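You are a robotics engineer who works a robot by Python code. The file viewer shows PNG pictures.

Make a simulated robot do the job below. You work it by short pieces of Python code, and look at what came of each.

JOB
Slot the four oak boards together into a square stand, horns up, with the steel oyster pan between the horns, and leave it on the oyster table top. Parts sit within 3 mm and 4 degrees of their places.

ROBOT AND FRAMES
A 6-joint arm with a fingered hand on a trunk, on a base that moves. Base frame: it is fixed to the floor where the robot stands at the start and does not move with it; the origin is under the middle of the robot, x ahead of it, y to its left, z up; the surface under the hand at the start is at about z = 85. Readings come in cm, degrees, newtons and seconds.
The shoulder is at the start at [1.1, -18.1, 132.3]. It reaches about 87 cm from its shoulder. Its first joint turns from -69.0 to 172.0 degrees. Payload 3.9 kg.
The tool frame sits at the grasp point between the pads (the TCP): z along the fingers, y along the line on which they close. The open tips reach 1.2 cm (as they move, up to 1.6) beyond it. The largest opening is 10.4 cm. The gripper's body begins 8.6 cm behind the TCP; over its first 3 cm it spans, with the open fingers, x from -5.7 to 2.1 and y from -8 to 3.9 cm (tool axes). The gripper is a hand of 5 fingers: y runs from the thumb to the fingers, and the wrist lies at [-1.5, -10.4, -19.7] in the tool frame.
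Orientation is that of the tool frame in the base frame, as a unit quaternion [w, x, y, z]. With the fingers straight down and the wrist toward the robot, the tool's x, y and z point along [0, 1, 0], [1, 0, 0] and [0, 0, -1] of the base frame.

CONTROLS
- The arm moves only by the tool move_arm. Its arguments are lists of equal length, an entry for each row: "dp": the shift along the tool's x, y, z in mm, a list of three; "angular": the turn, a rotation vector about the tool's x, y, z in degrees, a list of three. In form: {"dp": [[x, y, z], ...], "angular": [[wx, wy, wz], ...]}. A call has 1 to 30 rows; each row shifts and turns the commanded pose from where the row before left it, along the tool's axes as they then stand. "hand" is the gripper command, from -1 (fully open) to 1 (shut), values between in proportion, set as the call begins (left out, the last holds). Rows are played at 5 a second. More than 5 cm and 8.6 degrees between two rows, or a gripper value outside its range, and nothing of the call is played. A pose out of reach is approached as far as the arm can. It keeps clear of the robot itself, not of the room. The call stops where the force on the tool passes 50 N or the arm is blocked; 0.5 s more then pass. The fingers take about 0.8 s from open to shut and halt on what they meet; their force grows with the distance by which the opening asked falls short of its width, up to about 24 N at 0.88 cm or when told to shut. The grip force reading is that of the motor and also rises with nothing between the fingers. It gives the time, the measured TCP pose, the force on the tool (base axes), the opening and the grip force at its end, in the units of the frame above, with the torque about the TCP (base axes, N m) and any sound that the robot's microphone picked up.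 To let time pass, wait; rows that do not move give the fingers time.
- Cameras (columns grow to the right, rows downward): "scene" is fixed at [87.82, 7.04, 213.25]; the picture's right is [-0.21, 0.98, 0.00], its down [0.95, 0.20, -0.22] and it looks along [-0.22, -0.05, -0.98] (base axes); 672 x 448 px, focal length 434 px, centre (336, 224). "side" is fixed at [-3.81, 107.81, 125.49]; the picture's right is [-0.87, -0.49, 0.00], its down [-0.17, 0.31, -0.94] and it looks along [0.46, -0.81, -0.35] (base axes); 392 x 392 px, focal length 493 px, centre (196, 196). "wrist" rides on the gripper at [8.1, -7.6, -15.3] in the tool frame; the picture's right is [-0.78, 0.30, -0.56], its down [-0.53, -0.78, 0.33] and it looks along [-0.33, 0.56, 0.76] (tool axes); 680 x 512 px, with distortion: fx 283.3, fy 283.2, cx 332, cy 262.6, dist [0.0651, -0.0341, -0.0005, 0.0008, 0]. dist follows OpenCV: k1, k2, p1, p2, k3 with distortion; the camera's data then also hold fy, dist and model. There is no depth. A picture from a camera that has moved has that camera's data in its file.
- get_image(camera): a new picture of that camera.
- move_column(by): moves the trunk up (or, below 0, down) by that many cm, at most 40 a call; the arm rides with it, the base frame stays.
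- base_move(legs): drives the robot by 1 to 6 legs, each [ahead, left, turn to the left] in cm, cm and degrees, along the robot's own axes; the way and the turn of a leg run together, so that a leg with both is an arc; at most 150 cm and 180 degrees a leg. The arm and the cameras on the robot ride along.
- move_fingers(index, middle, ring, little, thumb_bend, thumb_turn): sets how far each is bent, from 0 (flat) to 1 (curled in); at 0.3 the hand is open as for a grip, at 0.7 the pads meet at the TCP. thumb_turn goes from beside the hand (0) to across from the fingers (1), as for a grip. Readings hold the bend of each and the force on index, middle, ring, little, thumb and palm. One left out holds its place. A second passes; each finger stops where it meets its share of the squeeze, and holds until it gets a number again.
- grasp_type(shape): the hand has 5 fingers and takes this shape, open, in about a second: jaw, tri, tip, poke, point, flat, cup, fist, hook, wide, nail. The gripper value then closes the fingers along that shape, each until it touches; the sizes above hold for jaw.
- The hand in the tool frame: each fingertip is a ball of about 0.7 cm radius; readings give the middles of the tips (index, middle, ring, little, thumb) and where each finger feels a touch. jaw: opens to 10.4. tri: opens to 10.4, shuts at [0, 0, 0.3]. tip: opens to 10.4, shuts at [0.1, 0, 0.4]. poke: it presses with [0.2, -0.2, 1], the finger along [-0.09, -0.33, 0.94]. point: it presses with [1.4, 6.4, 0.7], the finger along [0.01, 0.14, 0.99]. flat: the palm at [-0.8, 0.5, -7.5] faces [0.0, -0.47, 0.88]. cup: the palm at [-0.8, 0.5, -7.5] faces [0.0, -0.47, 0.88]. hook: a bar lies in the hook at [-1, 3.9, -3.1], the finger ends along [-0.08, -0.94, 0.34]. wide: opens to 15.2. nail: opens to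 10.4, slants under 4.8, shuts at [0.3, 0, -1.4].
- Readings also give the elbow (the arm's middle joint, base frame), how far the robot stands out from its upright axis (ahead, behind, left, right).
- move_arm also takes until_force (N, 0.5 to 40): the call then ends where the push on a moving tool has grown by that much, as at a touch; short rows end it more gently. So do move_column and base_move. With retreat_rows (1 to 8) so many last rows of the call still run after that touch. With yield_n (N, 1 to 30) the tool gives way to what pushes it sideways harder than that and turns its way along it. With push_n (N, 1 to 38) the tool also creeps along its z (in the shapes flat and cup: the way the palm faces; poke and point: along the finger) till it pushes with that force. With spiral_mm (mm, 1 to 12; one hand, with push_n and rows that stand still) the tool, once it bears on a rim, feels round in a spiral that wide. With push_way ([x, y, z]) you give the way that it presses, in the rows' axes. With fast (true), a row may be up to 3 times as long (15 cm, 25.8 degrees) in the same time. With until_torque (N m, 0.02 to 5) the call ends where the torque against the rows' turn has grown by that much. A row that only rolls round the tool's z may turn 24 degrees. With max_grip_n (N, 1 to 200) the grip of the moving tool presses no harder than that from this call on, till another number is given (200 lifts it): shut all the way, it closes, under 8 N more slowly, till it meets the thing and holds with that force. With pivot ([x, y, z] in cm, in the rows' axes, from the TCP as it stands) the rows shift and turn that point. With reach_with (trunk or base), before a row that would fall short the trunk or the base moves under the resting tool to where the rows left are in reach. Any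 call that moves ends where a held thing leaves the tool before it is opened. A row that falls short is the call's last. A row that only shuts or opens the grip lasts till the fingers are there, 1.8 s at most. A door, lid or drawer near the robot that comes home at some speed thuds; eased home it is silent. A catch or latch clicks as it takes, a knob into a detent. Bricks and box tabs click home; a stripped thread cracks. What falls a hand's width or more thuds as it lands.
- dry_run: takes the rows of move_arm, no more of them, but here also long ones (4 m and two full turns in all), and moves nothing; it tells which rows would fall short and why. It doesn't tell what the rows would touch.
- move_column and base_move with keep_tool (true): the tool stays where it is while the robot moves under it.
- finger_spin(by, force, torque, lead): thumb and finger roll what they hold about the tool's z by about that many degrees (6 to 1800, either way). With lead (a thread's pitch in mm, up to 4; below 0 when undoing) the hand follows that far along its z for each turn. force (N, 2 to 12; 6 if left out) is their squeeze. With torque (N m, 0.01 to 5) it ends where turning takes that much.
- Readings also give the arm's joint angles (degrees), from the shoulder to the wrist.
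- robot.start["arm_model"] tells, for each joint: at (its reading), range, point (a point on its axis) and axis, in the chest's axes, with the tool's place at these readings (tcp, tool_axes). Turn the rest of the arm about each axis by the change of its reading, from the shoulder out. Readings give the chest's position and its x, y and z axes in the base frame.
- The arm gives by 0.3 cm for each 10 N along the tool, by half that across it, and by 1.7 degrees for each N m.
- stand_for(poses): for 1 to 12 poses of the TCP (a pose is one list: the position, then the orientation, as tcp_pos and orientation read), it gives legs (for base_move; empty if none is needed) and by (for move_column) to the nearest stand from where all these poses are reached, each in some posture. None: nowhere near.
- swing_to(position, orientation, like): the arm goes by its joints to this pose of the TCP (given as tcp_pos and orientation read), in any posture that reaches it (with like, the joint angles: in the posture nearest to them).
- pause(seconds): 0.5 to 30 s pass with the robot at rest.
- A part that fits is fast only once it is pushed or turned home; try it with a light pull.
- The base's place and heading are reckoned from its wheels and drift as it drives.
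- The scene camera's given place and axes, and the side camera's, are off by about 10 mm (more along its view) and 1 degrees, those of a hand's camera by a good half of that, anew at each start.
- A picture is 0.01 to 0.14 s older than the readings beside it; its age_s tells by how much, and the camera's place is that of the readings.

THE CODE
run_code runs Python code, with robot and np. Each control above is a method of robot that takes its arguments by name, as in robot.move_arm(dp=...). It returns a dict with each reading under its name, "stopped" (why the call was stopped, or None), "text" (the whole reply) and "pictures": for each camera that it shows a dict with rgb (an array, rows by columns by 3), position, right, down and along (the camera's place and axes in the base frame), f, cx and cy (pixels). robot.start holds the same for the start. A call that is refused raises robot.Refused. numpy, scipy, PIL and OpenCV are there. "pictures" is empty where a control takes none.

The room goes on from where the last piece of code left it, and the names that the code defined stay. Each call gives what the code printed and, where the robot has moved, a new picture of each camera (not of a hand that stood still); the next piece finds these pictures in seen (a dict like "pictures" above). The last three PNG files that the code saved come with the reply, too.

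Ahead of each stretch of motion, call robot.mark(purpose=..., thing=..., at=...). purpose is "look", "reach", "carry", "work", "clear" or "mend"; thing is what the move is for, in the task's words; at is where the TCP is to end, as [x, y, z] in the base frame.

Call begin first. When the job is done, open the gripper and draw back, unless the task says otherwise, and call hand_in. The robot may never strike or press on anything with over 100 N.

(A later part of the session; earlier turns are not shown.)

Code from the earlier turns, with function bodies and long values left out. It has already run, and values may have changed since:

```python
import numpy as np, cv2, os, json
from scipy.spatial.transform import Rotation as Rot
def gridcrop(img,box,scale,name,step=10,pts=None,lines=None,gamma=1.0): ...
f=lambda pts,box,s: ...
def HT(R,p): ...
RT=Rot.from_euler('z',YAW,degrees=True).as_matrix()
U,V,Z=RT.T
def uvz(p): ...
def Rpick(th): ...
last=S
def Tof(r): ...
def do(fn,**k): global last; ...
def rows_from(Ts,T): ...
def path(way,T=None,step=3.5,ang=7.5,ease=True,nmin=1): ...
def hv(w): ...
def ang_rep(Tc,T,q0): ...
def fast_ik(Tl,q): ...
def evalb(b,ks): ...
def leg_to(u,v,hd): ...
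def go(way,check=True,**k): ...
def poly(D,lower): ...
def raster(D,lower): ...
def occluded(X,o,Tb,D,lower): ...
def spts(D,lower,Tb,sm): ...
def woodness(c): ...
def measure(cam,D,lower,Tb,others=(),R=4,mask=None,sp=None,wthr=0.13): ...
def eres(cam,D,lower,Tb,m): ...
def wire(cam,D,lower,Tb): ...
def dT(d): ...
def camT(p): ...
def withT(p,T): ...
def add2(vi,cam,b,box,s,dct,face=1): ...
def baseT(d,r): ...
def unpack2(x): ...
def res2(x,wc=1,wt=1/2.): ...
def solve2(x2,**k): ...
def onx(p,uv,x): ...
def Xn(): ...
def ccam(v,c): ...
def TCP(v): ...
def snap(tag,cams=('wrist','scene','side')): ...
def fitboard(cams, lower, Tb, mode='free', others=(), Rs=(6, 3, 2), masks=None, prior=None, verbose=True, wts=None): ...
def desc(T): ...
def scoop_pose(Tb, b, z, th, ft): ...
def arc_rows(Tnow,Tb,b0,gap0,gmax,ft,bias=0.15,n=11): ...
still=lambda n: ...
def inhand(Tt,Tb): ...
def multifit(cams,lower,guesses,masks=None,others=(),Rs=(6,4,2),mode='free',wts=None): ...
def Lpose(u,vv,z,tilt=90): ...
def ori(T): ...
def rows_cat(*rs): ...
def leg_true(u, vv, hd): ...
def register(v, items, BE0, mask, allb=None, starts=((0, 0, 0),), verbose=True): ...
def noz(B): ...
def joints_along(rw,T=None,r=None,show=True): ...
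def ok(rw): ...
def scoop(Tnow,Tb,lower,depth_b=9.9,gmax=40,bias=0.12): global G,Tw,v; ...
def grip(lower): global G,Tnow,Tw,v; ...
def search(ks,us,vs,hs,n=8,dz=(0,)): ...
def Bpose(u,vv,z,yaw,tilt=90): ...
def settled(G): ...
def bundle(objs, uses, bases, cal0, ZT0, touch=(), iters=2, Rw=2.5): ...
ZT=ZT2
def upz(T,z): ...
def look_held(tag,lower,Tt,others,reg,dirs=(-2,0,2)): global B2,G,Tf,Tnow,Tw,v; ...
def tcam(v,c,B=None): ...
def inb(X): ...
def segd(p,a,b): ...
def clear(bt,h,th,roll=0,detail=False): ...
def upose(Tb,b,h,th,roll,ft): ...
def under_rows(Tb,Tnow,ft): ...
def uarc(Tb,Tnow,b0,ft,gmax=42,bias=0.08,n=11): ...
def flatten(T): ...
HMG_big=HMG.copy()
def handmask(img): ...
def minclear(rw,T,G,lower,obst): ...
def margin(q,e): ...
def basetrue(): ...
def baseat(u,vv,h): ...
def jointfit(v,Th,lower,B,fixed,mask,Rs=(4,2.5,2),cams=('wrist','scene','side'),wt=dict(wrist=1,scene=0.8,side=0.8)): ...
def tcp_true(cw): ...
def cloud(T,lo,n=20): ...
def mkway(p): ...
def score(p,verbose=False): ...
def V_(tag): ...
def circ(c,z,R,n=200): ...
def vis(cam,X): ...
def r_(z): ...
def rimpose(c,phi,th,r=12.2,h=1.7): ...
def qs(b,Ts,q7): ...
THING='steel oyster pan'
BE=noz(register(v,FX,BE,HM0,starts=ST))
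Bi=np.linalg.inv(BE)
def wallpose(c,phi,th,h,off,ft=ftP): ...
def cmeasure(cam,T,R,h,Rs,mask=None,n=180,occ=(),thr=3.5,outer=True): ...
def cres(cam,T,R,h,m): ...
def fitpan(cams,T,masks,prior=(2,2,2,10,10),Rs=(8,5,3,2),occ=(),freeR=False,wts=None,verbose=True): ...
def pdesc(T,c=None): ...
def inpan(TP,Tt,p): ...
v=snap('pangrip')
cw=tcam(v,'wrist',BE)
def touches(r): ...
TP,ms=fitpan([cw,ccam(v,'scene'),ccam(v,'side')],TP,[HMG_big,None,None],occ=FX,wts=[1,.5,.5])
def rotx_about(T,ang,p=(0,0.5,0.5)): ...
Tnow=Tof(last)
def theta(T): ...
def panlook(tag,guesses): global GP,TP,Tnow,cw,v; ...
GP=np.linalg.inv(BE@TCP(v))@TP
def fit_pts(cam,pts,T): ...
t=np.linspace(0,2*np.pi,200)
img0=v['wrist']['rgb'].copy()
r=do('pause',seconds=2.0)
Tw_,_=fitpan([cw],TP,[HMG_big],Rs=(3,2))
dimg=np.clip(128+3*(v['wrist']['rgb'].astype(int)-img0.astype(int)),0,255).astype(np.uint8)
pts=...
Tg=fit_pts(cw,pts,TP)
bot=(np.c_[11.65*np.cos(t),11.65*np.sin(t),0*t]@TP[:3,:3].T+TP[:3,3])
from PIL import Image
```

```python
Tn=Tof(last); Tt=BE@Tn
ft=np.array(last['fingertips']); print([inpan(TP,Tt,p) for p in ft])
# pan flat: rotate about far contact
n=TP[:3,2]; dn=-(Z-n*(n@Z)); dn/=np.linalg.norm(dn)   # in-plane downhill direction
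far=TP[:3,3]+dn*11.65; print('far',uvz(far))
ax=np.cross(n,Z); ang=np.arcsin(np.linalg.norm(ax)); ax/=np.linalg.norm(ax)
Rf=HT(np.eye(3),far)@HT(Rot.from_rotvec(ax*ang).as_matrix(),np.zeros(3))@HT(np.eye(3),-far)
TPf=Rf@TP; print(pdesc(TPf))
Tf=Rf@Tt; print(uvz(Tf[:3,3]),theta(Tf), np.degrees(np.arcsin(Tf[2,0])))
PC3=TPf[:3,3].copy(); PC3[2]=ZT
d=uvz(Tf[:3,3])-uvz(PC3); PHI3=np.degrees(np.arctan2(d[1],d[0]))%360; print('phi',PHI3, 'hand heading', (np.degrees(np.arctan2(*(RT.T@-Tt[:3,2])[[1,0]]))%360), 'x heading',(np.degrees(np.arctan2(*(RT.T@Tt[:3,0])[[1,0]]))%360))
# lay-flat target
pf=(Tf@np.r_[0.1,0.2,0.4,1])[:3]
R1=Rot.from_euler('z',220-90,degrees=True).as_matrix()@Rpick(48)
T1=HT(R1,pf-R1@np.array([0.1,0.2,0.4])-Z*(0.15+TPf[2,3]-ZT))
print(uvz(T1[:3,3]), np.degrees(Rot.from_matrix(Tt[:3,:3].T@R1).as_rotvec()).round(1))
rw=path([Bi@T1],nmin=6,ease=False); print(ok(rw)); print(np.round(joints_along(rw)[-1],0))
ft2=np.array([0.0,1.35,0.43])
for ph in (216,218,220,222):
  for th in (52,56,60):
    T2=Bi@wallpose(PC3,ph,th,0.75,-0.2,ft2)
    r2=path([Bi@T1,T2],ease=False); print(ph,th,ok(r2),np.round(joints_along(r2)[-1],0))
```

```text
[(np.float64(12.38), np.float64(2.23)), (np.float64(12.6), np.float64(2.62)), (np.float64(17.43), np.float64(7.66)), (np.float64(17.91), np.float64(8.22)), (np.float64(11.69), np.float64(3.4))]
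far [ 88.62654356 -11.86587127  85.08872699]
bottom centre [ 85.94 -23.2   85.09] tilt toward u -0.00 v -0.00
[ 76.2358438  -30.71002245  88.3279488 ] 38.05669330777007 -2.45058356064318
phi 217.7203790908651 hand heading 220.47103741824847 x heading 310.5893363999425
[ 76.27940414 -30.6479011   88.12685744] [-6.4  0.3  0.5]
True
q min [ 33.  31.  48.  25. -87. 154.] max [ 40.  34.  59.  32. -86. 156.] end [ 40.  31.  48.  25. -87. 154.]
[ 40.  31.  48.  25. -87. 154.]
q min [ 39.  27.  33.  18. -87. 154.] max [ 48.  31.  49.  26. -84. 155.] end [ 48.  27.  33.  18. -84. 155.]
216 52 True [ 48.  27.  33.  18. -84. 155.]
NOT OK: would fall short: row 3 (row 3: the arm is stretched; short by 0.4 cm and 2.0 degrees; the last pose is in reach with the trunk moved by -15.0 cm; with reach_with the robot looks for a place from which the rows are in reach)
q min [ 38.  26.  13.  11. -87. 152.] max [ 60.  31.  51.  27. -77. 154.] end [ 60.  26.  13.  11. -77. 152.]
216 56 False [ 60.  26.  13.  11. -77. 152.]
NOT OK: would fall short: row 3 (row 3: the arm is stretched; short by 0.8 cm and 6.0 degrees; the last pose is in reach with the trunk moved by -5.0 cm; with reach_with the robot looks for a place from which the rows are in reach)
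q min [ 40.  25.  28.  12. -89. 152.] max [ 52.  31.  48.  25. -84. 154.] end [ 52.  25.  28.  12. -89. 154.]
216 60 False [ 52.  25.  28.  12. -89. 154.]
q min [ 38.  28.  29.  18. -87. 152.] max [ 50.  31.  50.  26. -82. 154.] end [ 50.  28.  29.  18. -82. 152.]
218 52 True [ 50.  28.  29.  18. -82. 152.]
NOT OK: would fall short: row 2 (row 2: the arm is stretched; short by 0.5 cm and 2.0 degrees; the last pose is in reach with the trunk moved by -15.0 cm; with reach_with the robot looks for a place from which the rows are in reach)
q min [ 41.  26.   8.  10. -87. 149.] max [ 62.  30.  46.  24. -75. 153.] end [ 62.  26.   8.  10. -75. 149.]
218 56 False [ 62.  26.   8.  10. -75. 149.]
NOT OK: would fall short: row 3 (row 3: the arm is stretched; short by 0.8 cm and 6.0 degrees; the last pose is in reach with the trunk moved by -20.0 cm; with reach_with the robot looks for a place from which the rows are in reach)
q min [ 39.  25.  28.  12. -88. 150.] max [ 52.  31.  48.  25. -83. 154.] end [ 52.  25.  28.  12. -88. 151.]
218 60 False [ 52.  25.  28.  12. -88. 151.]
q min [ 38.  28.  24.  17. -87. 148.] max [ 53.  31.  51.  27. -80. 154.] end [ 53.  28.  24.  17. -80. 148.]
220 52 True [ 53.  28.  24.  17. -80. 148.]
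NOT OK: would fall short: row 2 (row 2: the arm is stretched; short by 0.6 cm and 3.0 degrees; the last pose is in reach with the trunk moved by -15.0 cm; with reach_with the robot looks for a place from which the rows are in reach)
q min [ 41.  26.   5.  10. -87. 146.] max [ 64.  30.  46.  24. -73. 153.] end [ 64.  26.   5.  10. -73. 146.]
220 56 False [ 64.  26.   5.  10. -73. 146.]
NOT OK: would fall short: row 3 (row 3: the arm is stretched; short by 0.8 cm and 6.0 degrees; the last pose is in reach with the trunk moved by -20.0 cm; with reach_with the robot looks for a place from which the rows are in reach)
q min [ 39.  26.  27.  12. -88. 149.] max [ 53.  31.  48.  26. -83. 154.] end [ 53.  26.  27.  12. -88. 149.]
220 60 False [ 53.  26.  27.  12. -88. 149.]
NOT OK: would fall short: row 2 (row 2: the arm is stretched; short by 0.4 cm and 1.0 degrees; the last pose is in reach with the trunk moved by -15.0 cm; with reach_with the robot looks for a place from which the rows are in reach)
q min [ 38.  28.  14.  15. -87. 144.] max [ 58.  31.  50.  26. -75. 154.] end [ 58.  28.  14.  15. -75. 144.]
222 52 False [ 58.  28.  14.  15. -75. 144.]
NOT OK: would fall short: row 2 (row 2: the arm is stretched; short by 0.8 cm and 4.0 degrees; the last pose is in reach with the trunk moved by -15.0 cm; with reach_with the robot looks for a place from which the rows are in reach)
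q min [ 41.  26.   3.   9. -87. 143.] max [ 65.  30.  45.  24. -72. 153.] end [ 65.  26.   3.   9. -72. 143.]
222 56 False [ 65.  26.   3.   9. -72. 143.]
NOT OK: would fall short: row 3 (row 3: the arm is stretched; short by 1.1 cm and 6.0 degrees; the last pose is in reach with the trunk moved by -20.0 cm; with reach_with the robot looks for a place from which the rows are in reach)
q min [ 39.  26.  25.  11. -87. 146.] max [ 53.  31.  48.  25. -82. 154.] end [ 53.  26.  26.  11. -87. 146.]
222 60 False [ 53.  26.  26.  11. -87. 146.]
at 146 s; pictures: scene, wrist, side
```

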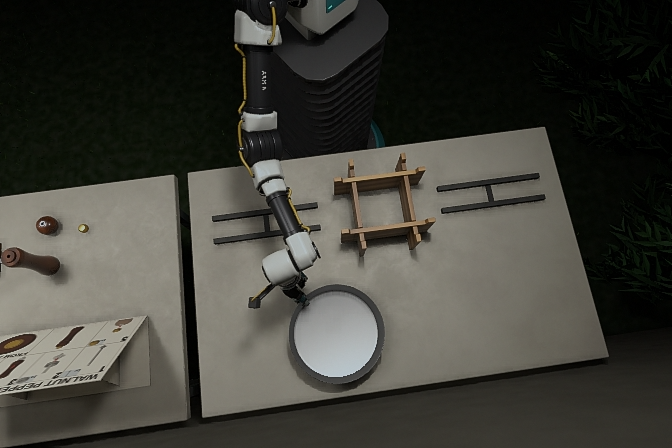

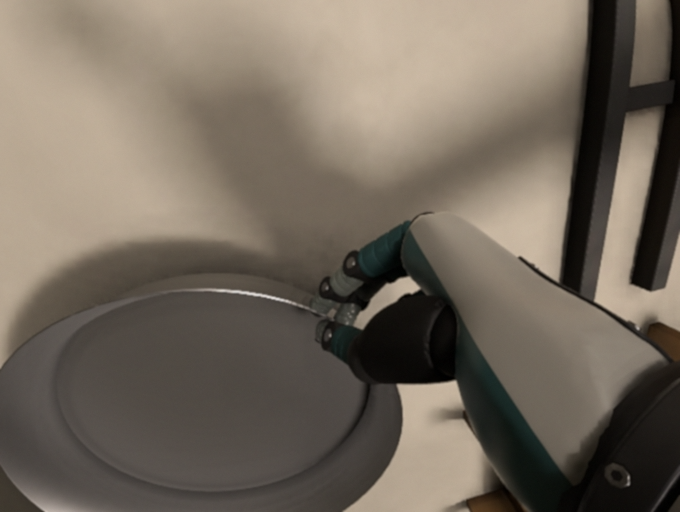

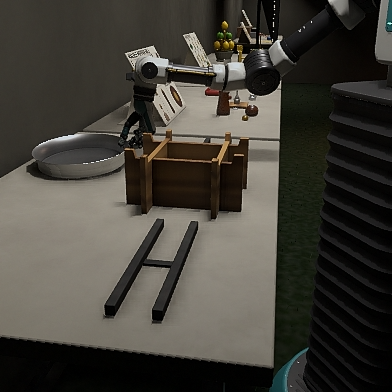

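```python
dr=(U*np.cos(np.radians(218))+V*np.sin(np.radians(218)))*6.0
R1=Rot.from_euler('z',220-90,degrees=True).as_matrix()@Rpick(45)
T1=HT(R1,pf-R1@np.array([0.1,0.2,0.4])-Z*(0.15+TPf[2,3]-ZT)+dr)
Ta=Tt.copy(); Ta[:3,3]+=dr*0.8-Z*0.7
rw=path([Bi@Ta,Bi@T1],step=1.0,ang=2.0,ease=False); print(len(rw['dp']),ok(rw)); joints_along(rw)
PC3d=PC3+dr; print(uvz(PC3d))
for ph in (216,219,222):
  for th in (56,60):
    T2=Bi@wallpose(PC3d,ph,th,0.75,-0.2,ft2)
    r2=path([Bi@T1,T2],ease=False); print(ph,th,ok(r2)); joints_along(r2)
```

```text
7 True
q min [ 19.  36.  64.  35. -88. 159.] max [ 29.  41.  75.  41. -86. 163.] end [ 19.  40.  74.  40. -88. 163.]
[ 81.21431898 -26.89640859  85.01465159]
216 56 True
q min [ 19.  32.  57.  26. -96. 161.] max [ 32.  40.  74.  40. -88. 163.] end [ 32.  32.  57.  26. -96. 161.]
216 60 True
q min [ 19.  30.  49.  21. -97. 158.] max [ 38.  40.  73.  39. -88. 163.] end [ 38.  30.  49.  21. -97. 158.]
219 56 True
q min [ 19.  33.  55.  25. -95. 156.] max [ 33.  40.  74.  40. -88. 163.] end [ 33.  33.  55.  25. -95. 156.]
219 60 True
q min [ 19.  31.  47.  20. -96. 154.] max [ 39.  40.  73.  39. -88. 163.] end [ 39.  31.  47.  20. -96. 154.]
222 56 True
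q min [ 18.  33.  52.  25. -94. 152.] max [ 35.  40.  74.  40. -88. 163.] end [ 35.  33.  52.  25. -94. 152.]
222 60 True
q min [ 19.  31.  44.  20. -95. 150.] max [ 40.  40.  73.  39. -88. 163.] end [ 40.  31.  44.  20. -95. 150.]
at 146 s; pictures: scene, wrist, side
```

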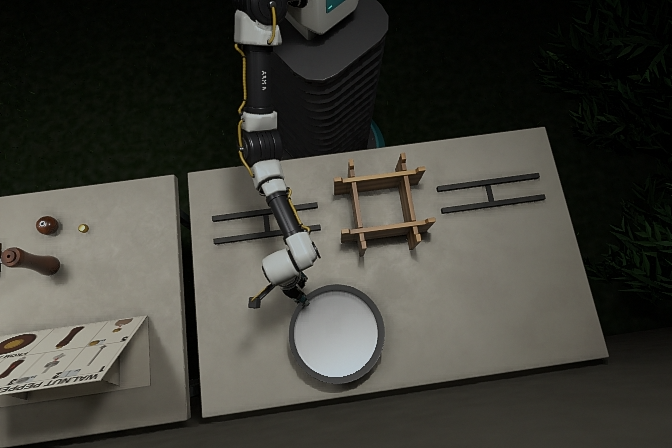

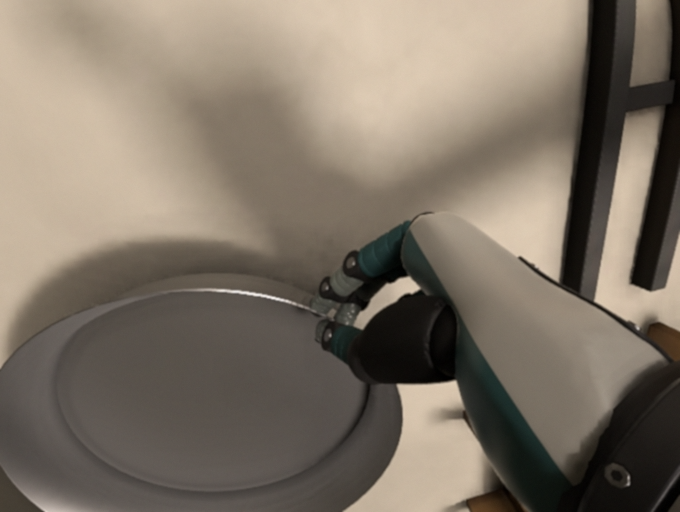

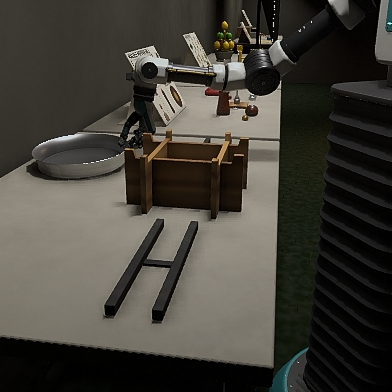

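```python
dr=(U*np.cos(np.radians(218))+V*np.sin(np.radians(218)))*5.0
T1=HT(R1,pf-R1@np.array([0.1,0.2,0.4])-Z*(0.15+TPf[2,3]-ZT)+dr)
Ta=Tt.copy(); Ta[:3,3]+=dr*0.85-Z*0.7
rw=path([Bi@Ta,Bi@T1],step=0.8,ang=1.5,ease=True)
assert ok(rw)
robot.mark(purpose='mend',thing=THING,at=(Bi@T1)[:3,3].round(1).tolist())
r=do('move_arm',**rw,until_force=8)
g=HT(np.eye(3),PC3+dr)
ring=panlook('flat2',[g,HT(np.eye(3),PC3+dr+U*0.7-V*0.7),HT(np.eye(3),PC3+dr-U*0.7+V*0.7)])
print([inpan(TP,BE@Tnow,p) for p in np.array(last['fingertips'])])
```

```text
stop: None | t 148.7 uvz [ 73.79 -31.53  88.3 ] F [2.4, 1.2, 1.8] M [-0.1, 0.07, 0.02] gap 0.01 grip 23.7 ff [10.5, 25.1, 0.0, 0.0, 22.3, 0.1] q [21.1, 39.2, 0.0, 71.3, 39.0, -87.8, 162.2]
pan n [58, 176, 149] med [0.43, 0.31, 0.29] R 13.17 sd [0.02 0.01 0.02 0.15 0.12]
297 bottom centre [ 81.75 -25.86  85.05] tilt toward u -0.01 v 0.10
theta for level pan 44.4 roll -0.2 centre in tool [ 1.000e-02 -6.140e+00  1.115e+01] [(np.float64(12.05), np.float64(2.79)), (np.float64(12.0), np.float64(2.75)), (np.float64(12.15), np.float64(3.45))]
[(np.float64(12.5), np.float64(2.75)), (np.float64(12.56), np.float64(2.88)), (np.float64(16.86), np.float64(8.24)), (np.float64(17.27), np.float64(8.79)), (np.float64(11.73), np.float64(3.63))]
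at 149 s; pictures: scene, wrist, side, c.png
```

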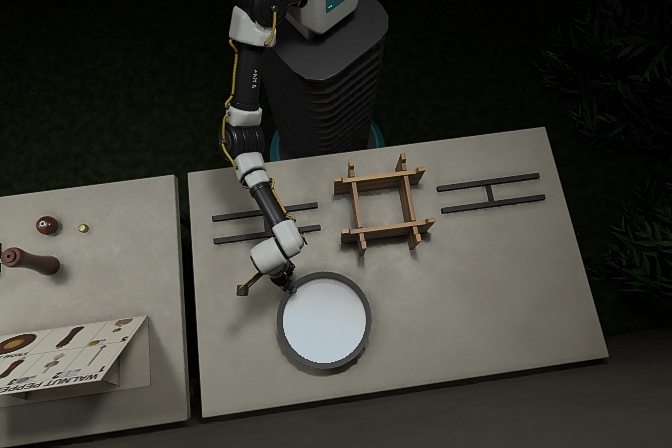

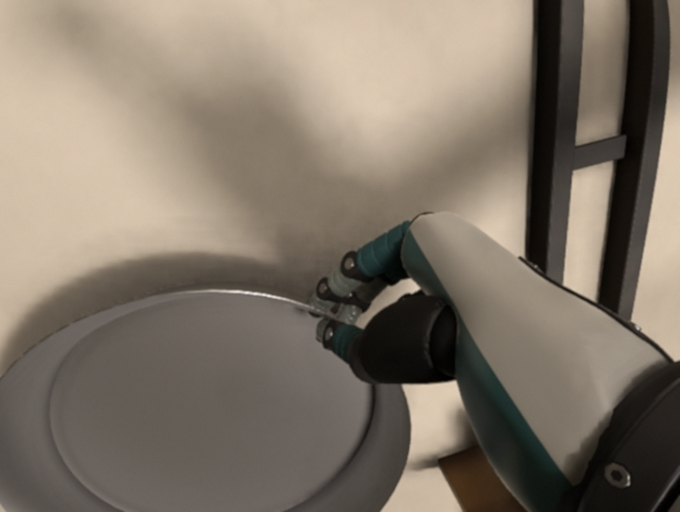

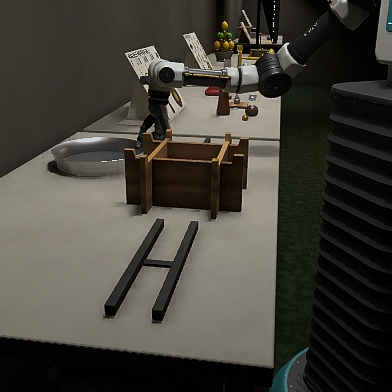

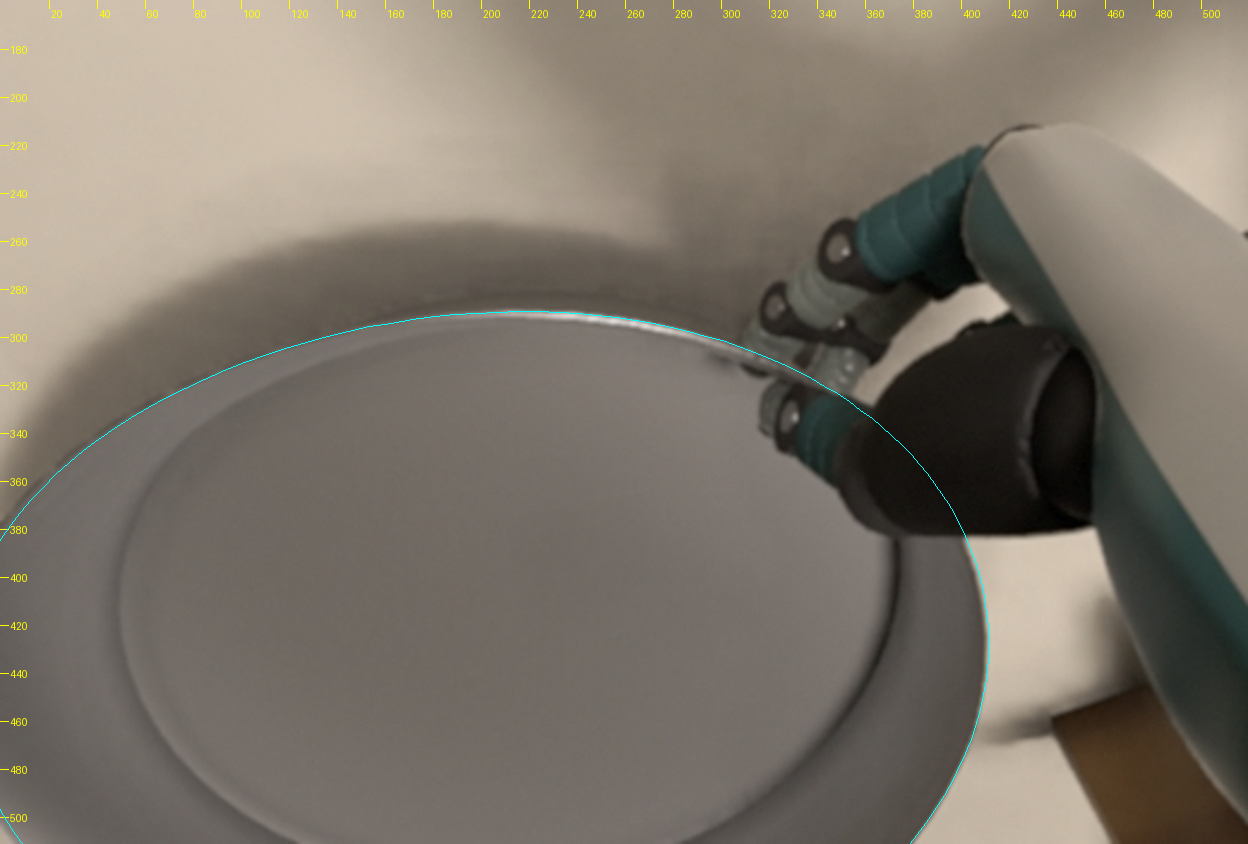

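```python
PC4=TP[:3,3].copy(); PC4[2]=ZT
Tt=BE@Tof(last)
d=uvz(Tt[:3,3])-uvz(PC4); print('phi',np.degrees(np.arctan2(d[1],d[0]))%360)
ft2=np.array([0.0,1.33,0.43]); th2=np.array([0,-1.38,0.3])
Tb=wallpose(PC4,220,58,0.78,-0.28,ft2)
Tm=wallpose(PC4,220,51,2.1,-0.22,ft2)
TPflat=HT(np.eye(3),PC4)
for T in (Tt,Tm,Tb): print(uvz(T[:3,3]).round(2),inpan(TPflat,T,ft2),inpan(TPflat,T,th2))
rw=rows_cat(still(1),path([Bi@Tm,Bi@Tb],step=0.5,ang=2.5,ease=True)); print(len(rw['dp']))
assert ok(rw); joints_along(rw)
robot.mark(purpose='mend',thing=THING,at=(Bi@Tb)[:3,3].round(1).tolist())
r=do('move_arm',**rw,hand=hv(1.3),until_force=5)
print(last['text'])
ring=panlook('regrip_open',[TPflat])
print([inpan(TP,BE@Tnow,p) for p in np.array(last['fingertips'])])
```

```text
phi 219.70921345024044
[ 72.32 -33.69  88.3 ] (np.float64(12.88), np.float64(2.03)) (np.float64(11.08), np.float64(4.06))
[ 72.56 -33.57  88.29] (np.float64(12.76), np.float64(2.1)) (np.float64(10.73), np.float64(3.91))
[ 73.05 -33.16  86.86] (np.float64(12.25), np.float64(0.78)) (np.float64(10.03), np.float64(2.33))
9
q min [ 21.  30.  46.  21. -95. 153.] max [ 39.  39.  71.  39. -88. 162.] end [ 39.  30.  46.  21. -94. 153.]
stop: stopped in row 9: the force on the tool changed by as much as was asked; the commanded pose now lies on the row's line, as far along as the tool got | t 152.7 uvz [ 74.41 -31.23  86.84] F [-0.8, -1.5, 0.9] M [-0.03, -0.03, 0.0] gap 1.31 grip 0.1 ff [2.4, 0.4, 0.0, 0.0, 0.1, 0.0] q [39.7, 30.5, 0.0, 45.6, 20.4, -94.3, 152.3]
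t: 152.7
tcp_pos: [80.59, -4.21, 86.84]
orientation: [-0.264, 0.933, -0.234, 0.065]
ft_force: [-0.8, -1.5, 0.9]
torque: [-0.03, -0.03, 0.0]
finger_gap: 1.31
grasp_force: 0.1
shape: tri
bend: [0.65, 0.65, 0.95, 0.96, 0.64, 1.0]
finger forces: [2.4, 0.4, 0.0, 0.0, 0.1, 0.0]
fingertips: [[0.87, 1.29, 0.31], [-0.89, 1.34, 0.43], [-2.5, -0.66, -5.65], [-3.57, -0.87, -6.21], [0.04, -1.41, 0.28]]
touch: [[0.56, 1.26, 1.01], [-0.85, 0.79, 0.69], -, -, -]
joint angles: [39.7, 30.5, 0.0, 45.6, 20.4, -94.3, 152.3]
elbow: [48.89, -15.57, 112.01]
joints allow a turn about the tool's z of: [20.0, -140.0]
trunk travel left (down, up): [-42.5, 3.2]
robot x, y, heading: [8.13, -13.06, 55.2]
stands out: [53.3, 32.6, 28.4, 57.6]
chest position: [6.88, -15.79, 132.12]
chest axes: [[0.5724, 0.82, -0.0042], [-0.82, 0.5724, 0.0035], [0.0053, 0.0014, 1.0]]
stopped in row 9: the force on the tool changed by as much as was asked; the commanded pose now lies on the row's line, as far along as the tool got
pan n [42, 163, 148] med [0.18, 0.49, 0.33] R 13.17 sd [0.01 0.01 0.02 0.14 0.11]
279 bottom centre [ 81.75 -25.88  85.04] tilt toward u -0.13 v 0.34
theta for level pan 58.4 roll -0.4 centre in tool [ 0.14 -8.86  7.53] [(np.float64(12.05), np.float64(0.25)), (np.float64(11.85), np.float64(0.78))]
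[(np.float64(12.46), np.float64(0.83)), (np.float64(12.46), np.float64(0.71)), (np.float64(14.14), np.float64(6.95)), (np.float64(14.48), np.float64(7.55)), (np.float64(10.15), np.float64(2.28))]
at 153 s; pictures: scene, wrist, side, c.png
```

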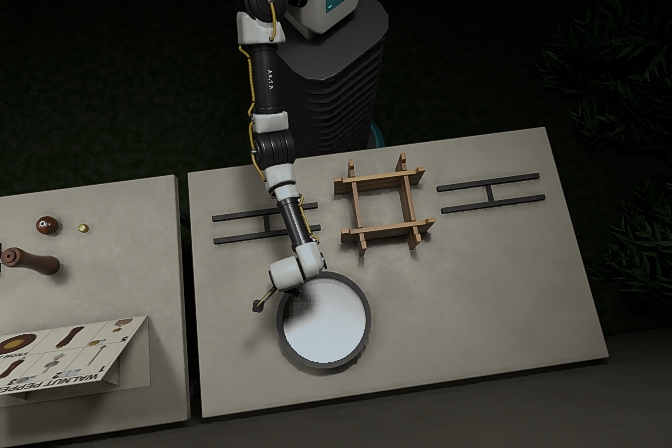

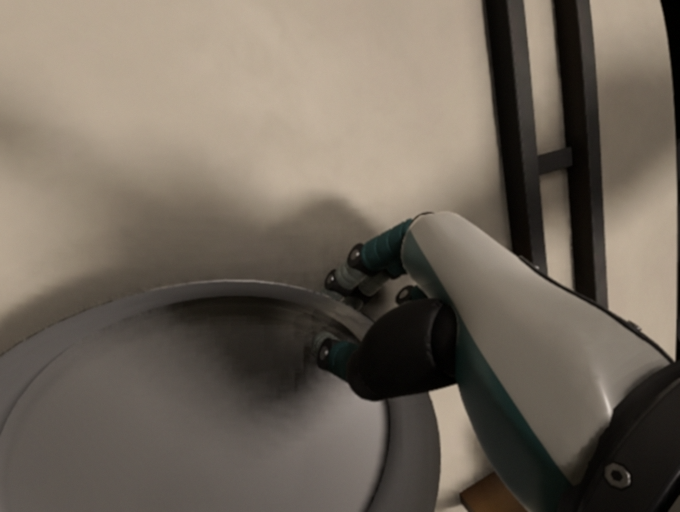

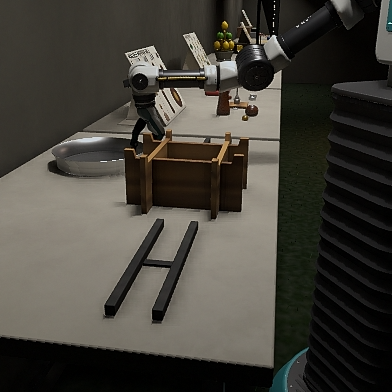

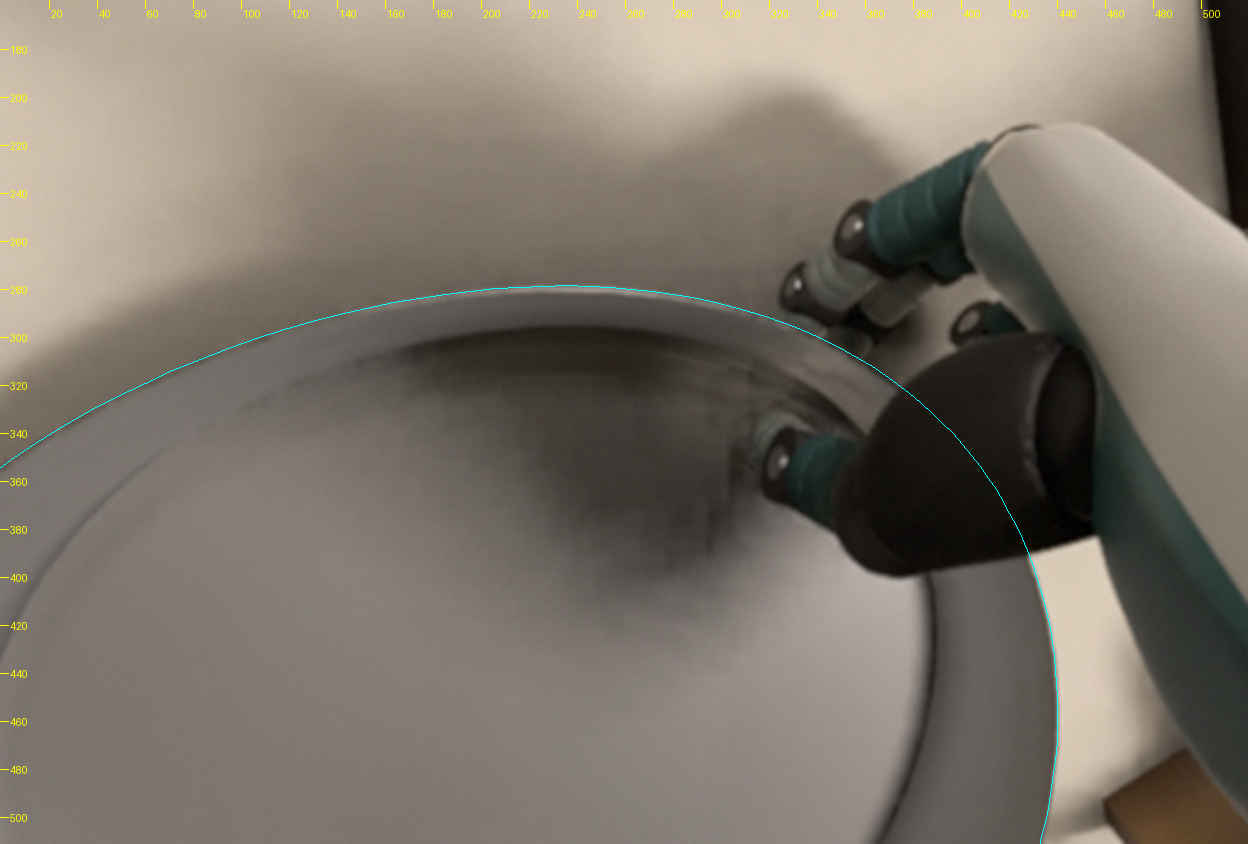

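```python
robot.mark(purpose='mend',thing=THING,at=np.round(last['tcp_pos'],1).tolist())
r=do('move_arm',**still(10),hand=1)
print(last['text'])
ring=panlook('regrip_shut',[TPflat,HT(np.eye(3),PC4+U*0.3+V*0.3)])
print([inpan(TP,BE@Tnow,p) for p in np.array(last['fingertips'])])
```

```text
stop: None | t 155.9 uvz [ 74.35 -31.15  86.76] F [-0.8, -0.2, 0.0] M [-0.28, 0.11, -0.03] gap 0.37 grip 24.2 ff [13.0, 12.5, 0.0, 0.1, 21.2, 0.0] q [39.7, 30.3, 0.0, 45.6, 20.1, -94.4, 152.5]
t: 155.9
tcp_pos: [80.5, -4.15, 86.76]
orientation: [-0.26, 0.934, -0.235, 0.065]
ft_force: [-0.8, -0.2, 0.0]
mean force: [-0.22, -0.48, 0.32]
torque: [-0.28, 0.11, -0.03]
finger_gap: 0.37
grasp_force: 24.2
shape: tri
bend: [0.68, 0.68, 1.0, 1.0, 0.71, 1.0]
finger forces: [13.0, 12.5, 0.0, 0.1, 21.2, 0.0]
fingertips: [[0.79, 0.84, 0.4], [-0.96, 1.01, 0.27], [-2.5, -0.35, -6.52], [-3.72, -0.61, -7.01], [0.07, -0.4, 0.22]]
touch: [[0.67, 0.67, 0.63], [-0.71, 0.72, 1.04], -, -, [-0.02, -0.17, -0.61]]
joint angles: [39.7, 30.3, 0.0, 45.6, 20.1, -94.4, 152.5]
elbow: [48.94, -15.18, 112.09]
joints allow a turn about the tool's z of: [20.0, -140.0]
trunk travel left (down, up): [-42.5, 3.2]
robot x, y, heading: [8.13, -13.06, 55.2]
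stands out: [53.5, 32.6, 28.4, 57.5]
chest position: [7.06, -15.75, 132.29]
chest axes: [[0.5724, 0.82, -0.0052], [-0.82, 0.5724, 0.004], [0.0063, 0.002, 1.0]]
pan n [43, 168, 150] med [0.28, 0.63, 0.24] R 13.17 sd [0.02 0.01 0.02 0.15 0.13]
235 bottom centre [ 81.97 -25.86  85.  ] tilt toward u -0.07 v 0.12
theta for level pan 58.8 roll -0.2 centre in tool [ 0.08 -9.05  7.46] [(np.float64(11.86), np.float64(0.8)), (np.float64(11.7), np.float64(0.43)), (np.float64(11.77), np.float64(2.3))]
[(np.float64(12.13), np.float64(0.91)), (np.float64(12.37), np.float64(0.94)), (np.float64(14.9), np.float64(7.46)), (np.float64(15.19), np.float64(8.01)), (np.float64(11.14), np.float64(1.71))]
at 156 s; pictures: scene, wrist, side, c.png
```

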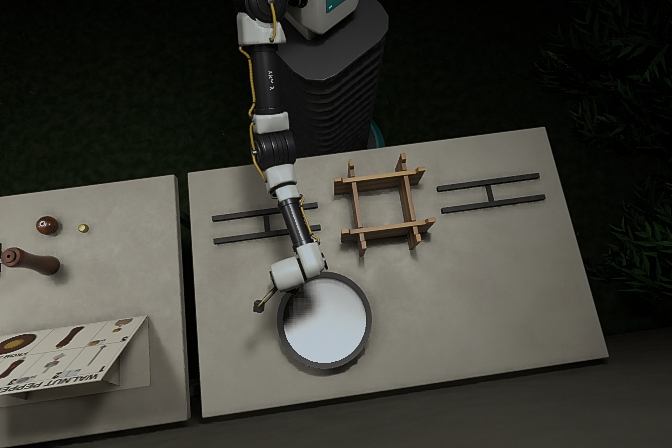

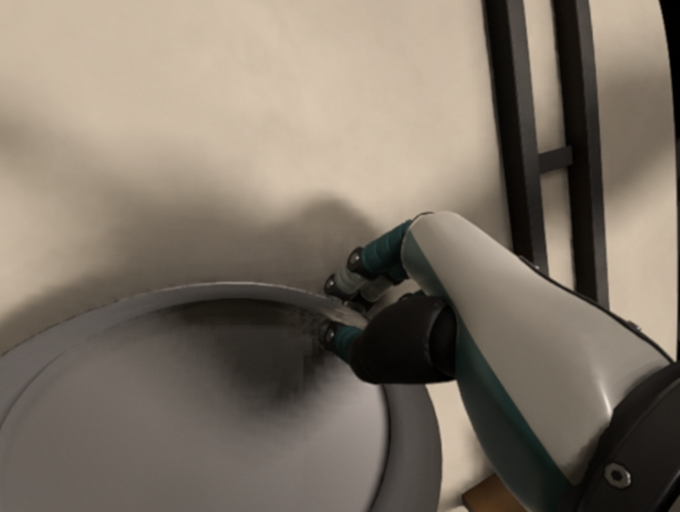

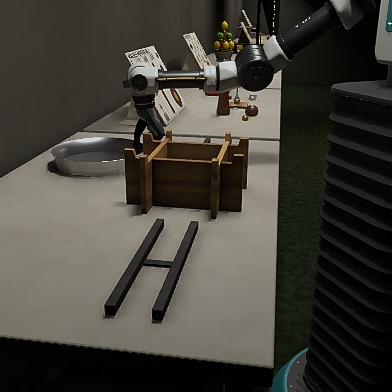

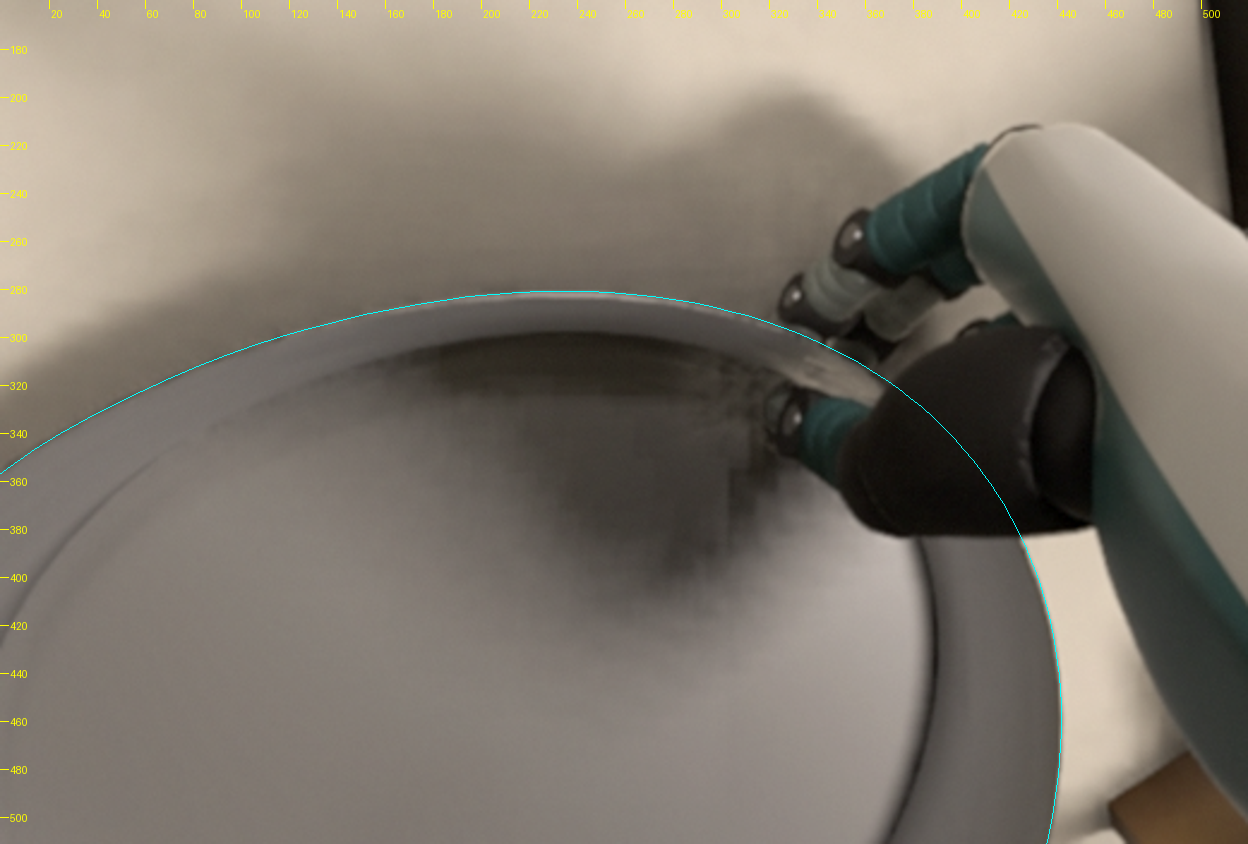

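```python
PC5=TP[:3,3].copy(); PC5[2]=ZT
Tt=BE@Tof(last); G0=np.linalg.inv(Tt)@HT(np.eye(3),PC5)
eo=U*np.cos(np.radians(220))+V*np.sin(np.radians(220))   # outward at the grip
def tilted(Tt,c,eo,tilt,th,p=np.array([0,0.5,0.3])):
    far=c-eo*11.65; ax=np.cross(eo,Z)
    Rf=HT(np.eye(3),far)@HT(Rot.from_rotvec(ax*np.radians(tilt)).as_matrix(),np.zeros(3))@HT(np.eye(3),-far)
    T=Rf@Tt
    return rotx_about(T,theta(T)-th,p)
Ta=tilted(Tt,PC5,eo,2.5,57.5); Tb=tilted(Tt,PC5,eo,7.5,53)
for T in (Tt,Ta,Tb): print(uvz(T[:3,3]).round(2),theta(T))
rw=path([Bi@Ta,Bi@Tb],step=0.9,ang=1.6); print(len(rw['dp'])); assert ok(rw)
robot.mark(purpose='carry',thing=THING,at=(Bi@Tb)[:3,3].round(1).tolist())
r=do('move_arm',**rw)
print(last['text'])
def pan_guess(tilt,yaw=0,c=PC5,eo=eo):
    far=c-eo*11.65; ax=np.cross(eo,Z)
    T=HT(np.eye(3),far)@HT(Rot.from_rotvec(ax*np.radians(tilt)).as_matrix(),np.zeros(3))@HT(np.eye(3),-far)@HT(np.eye(3),c)
    g=c+eo*12
    return HT(np.eye(3),g)@HT(Rot.from_rotvec(Z*np.radians(yaw)).as_matrix(),np.zeros(3))@HT(np.eye(3),-g)@T
Tq=BE@Tof(last)
gs=[pan_guess(7.5,y) for y in (0,-4,4)]+[Tq@np.linalg.inv(rotx_about(np.eye(4),a,(0,0.5,0.3)))@G0 for a in (9,5)]
ring=panlook('lift2a',gs)
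print([inpan(TP,BE@Tnow,p) for p in np.array(last['fingertips'])])
```

```text
[ 72.89 -33.32  86.76] 58.899726749976054
[ 72.94 -33.28  87.8 ] 57.500008122378524
[ 73.12 -33.12  89.86] 53.00006527664102
6
stop: None | t 157.6 uvz [ 74.64 -30.84  89.91] F [0.0, 0.1, -4.6] M [-0.49, 0.17, -0.03] gap 0.24 grip 23.8 ff [13.2, 18.6, 0.1, 0.1, 26.0, 0.0] q [32.6, 34.5, 0.0, 61.2, 28.9, -97.2, 157.3]
t: 157.6
tcp_pos: [80.67, -3.76, 89.91]
orientation: [-0.31, 0.919, -0.231, 0.077]
ft_force: [0.0, 0.1, -4.6]
torque: [-0.49, 0.17, -0.03]
finger_gap: 0.24
grasp_force: 23.8
shape: tri
bend: [0.7, 0.65, 1.0, 1.0, 0.7, 1.0]
finger forces: [13.2, 18.6, 0.1, 0.1, 26.0, 0.0]
fingertips: [[0.88, 0.87, 0.26], [-0.53, 1.22, 0.39], [-2.52, -0.54, -6.5], [-3.68, -0.56, -7.02], [-0.11, -0.71, 0.28]]
touch: [[0.81, 0.5, 0.6], [-0.21, 0.91, 1.04], -, -, [-0.01, -0.65, -0.59]]
joint angles: [32.6, 34.5, 0.0, 61.2, 28.9, -97.2, 157.3]
elbow: [49.03, -19.44, 110.91]
joints allow a turn about the tool's z of: [40.0, -130.0]
trunk travel left (down, up): [-42.5, 3.2]
robot x, y, heading: [8.13, -13.06, 55.2]
stands out: [51.2, 32.6, 28.4, 57.5]
chest position: [7.08, -15.79, 132.29]
chest axes: [[0.5723, 0.82, -0.0051], [-0.82, 0.5724, 0.0043], [0.0064, 0.0017, 1.0]]
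pan n [12, 126, 106] med [0.75, 0.52, 0.44] R 13.17 sd [0.03 0.02 0.03 0.23 0.18]
145 bottom centre [ 82.08 -26.2   87.78] tilt toward u 0.95 v 1.46
theta for level pan 51.0 roll -0.6 centre in tool [ 0.66 -7.5   8.42] [(np.float64(11.14), np.float64(1.03)), (np.float64(11.21), np.float64(0.44)), (np.float64(11.01), np.float64(2.69))]
[(np.float64(11.64), np.float64(1.06)), (np.float64(11.89), np.float64(0.76)), (np.float64(15.12), np.float64(7.24)), (np.float64(15.7), np.float64(7.66)), (np.float64(10.43), np.float64(2.05))]
at 158 s; pictures: scene, wrist, side, c.png
```

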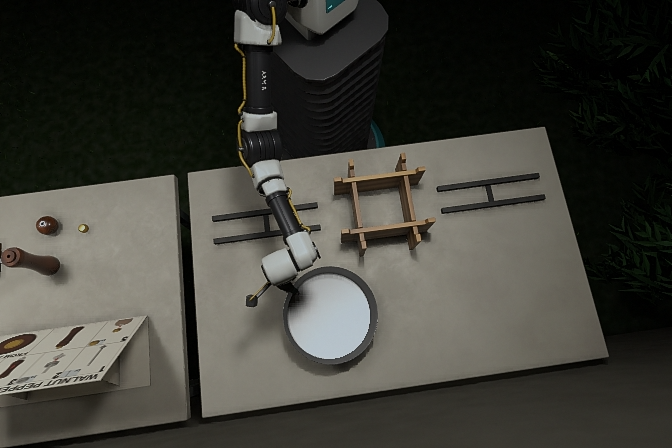

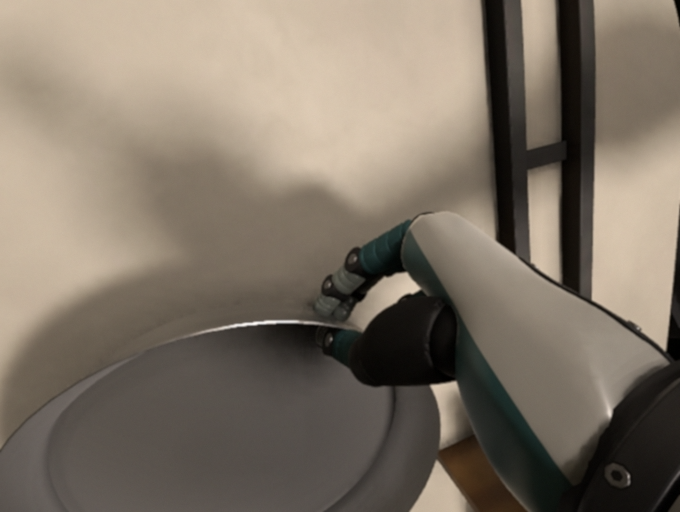

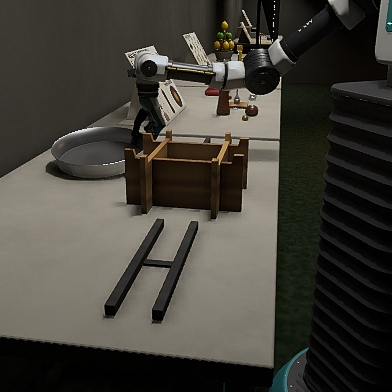

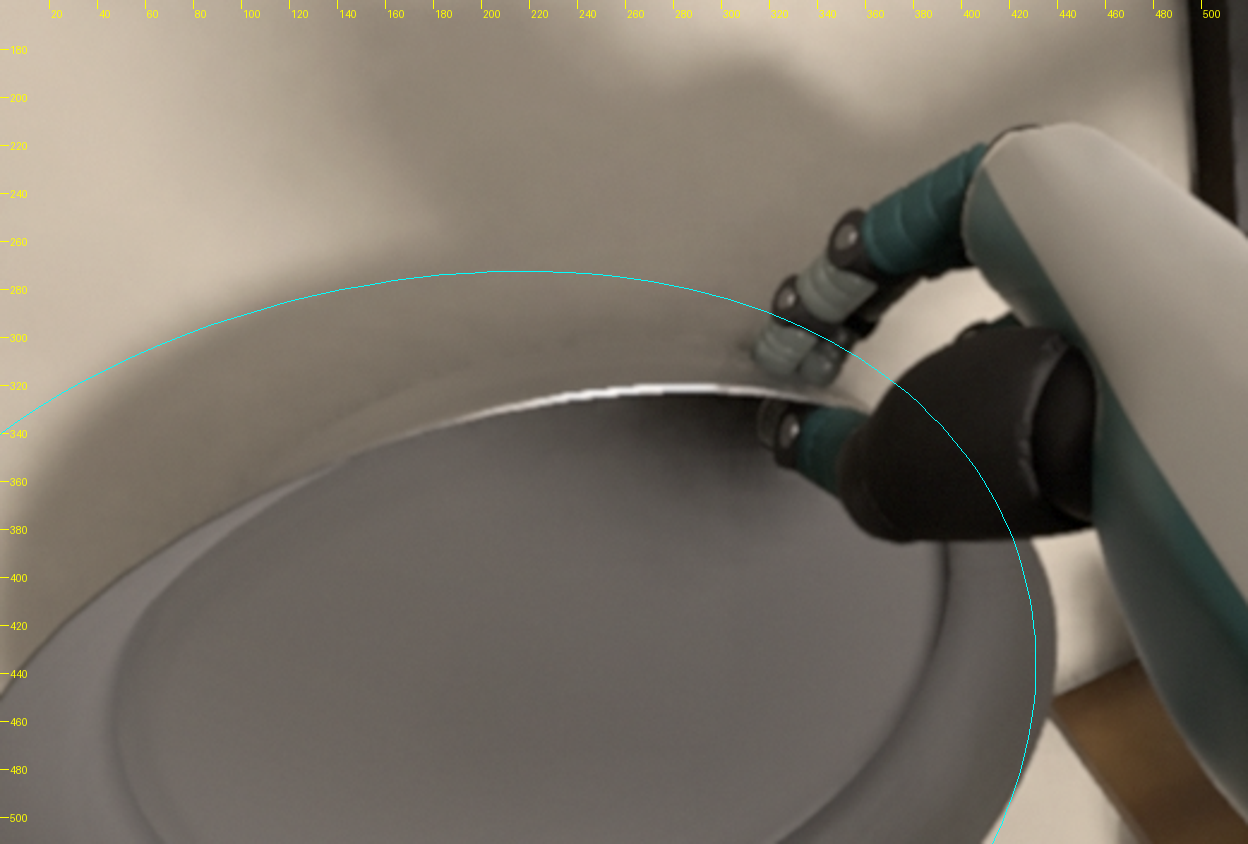

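```python
pts=[(0,692),(100,600),(200,533),(300,478),(400,437),(500,406),(600,388),(700,383),(800,394),(1040,565),(1056,640),(1050,700),(1020,790),(995,838)]
res=fit_pts(cw,f(pts,(0,160,520,512),2.4),pan_guess(7.5,6))
print(type(res)); Tg=res[0] if isinstance(res,tuple) else res
print(pdesc(Tg))
ring=panlook('lift2b',[Tg,pan_guess(7.5,8),pan_guess(7.5,12)])
print([inpan(TP,BE@Tnow,p) for p in np.array(last['fingertips'])])
cs=ccam(v,'scene'); gridcrop(v['scene']['rgb'],(260,240,400,380),7,'a.png',20,lines=vis(cs,ring),gamma=0.7)
cs=ccam(v,'side'); gridcrop(v['side']['rgb'],(30,100,180,200),7,'b.png',20,lines=vis(cs,ring),gamma=0.7)
```

```text
<class 'numpy.ndarray'>
bottom centre [ 81.12 -24.1   87.42] tilt toward u -3.06 v 7.46
pan n [53, 177, 145] med [0.3, 0.32, 0.28] R 13.17 sd [0.01 0.02 0.02 0.13 0.09]
306 bottom centre [ 80.77 -24.4   86.89] tilt toward u 0.07 v 9.67
theta for level pan 46.3 roll -7.4 centre in tool [-1.56 -7.1   9.23] [(np.float64(11.72), np.float64(0.67)), (np.float64(11.53), np.float64(0.21)), (np.float64(11.6), np.float64(2.42))]
[(np.float64(12.23), np.float64(0.65)), (np.float64(12.17), np.float64(0.5)), (np.float64(15.61), np.float64(6.9)), (np.float64(16.0), np.float64(7.44)), (np.float64(10.94), np.float64(1.85))]
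at 158 s; pictures: c.png, a.png, b.png
```

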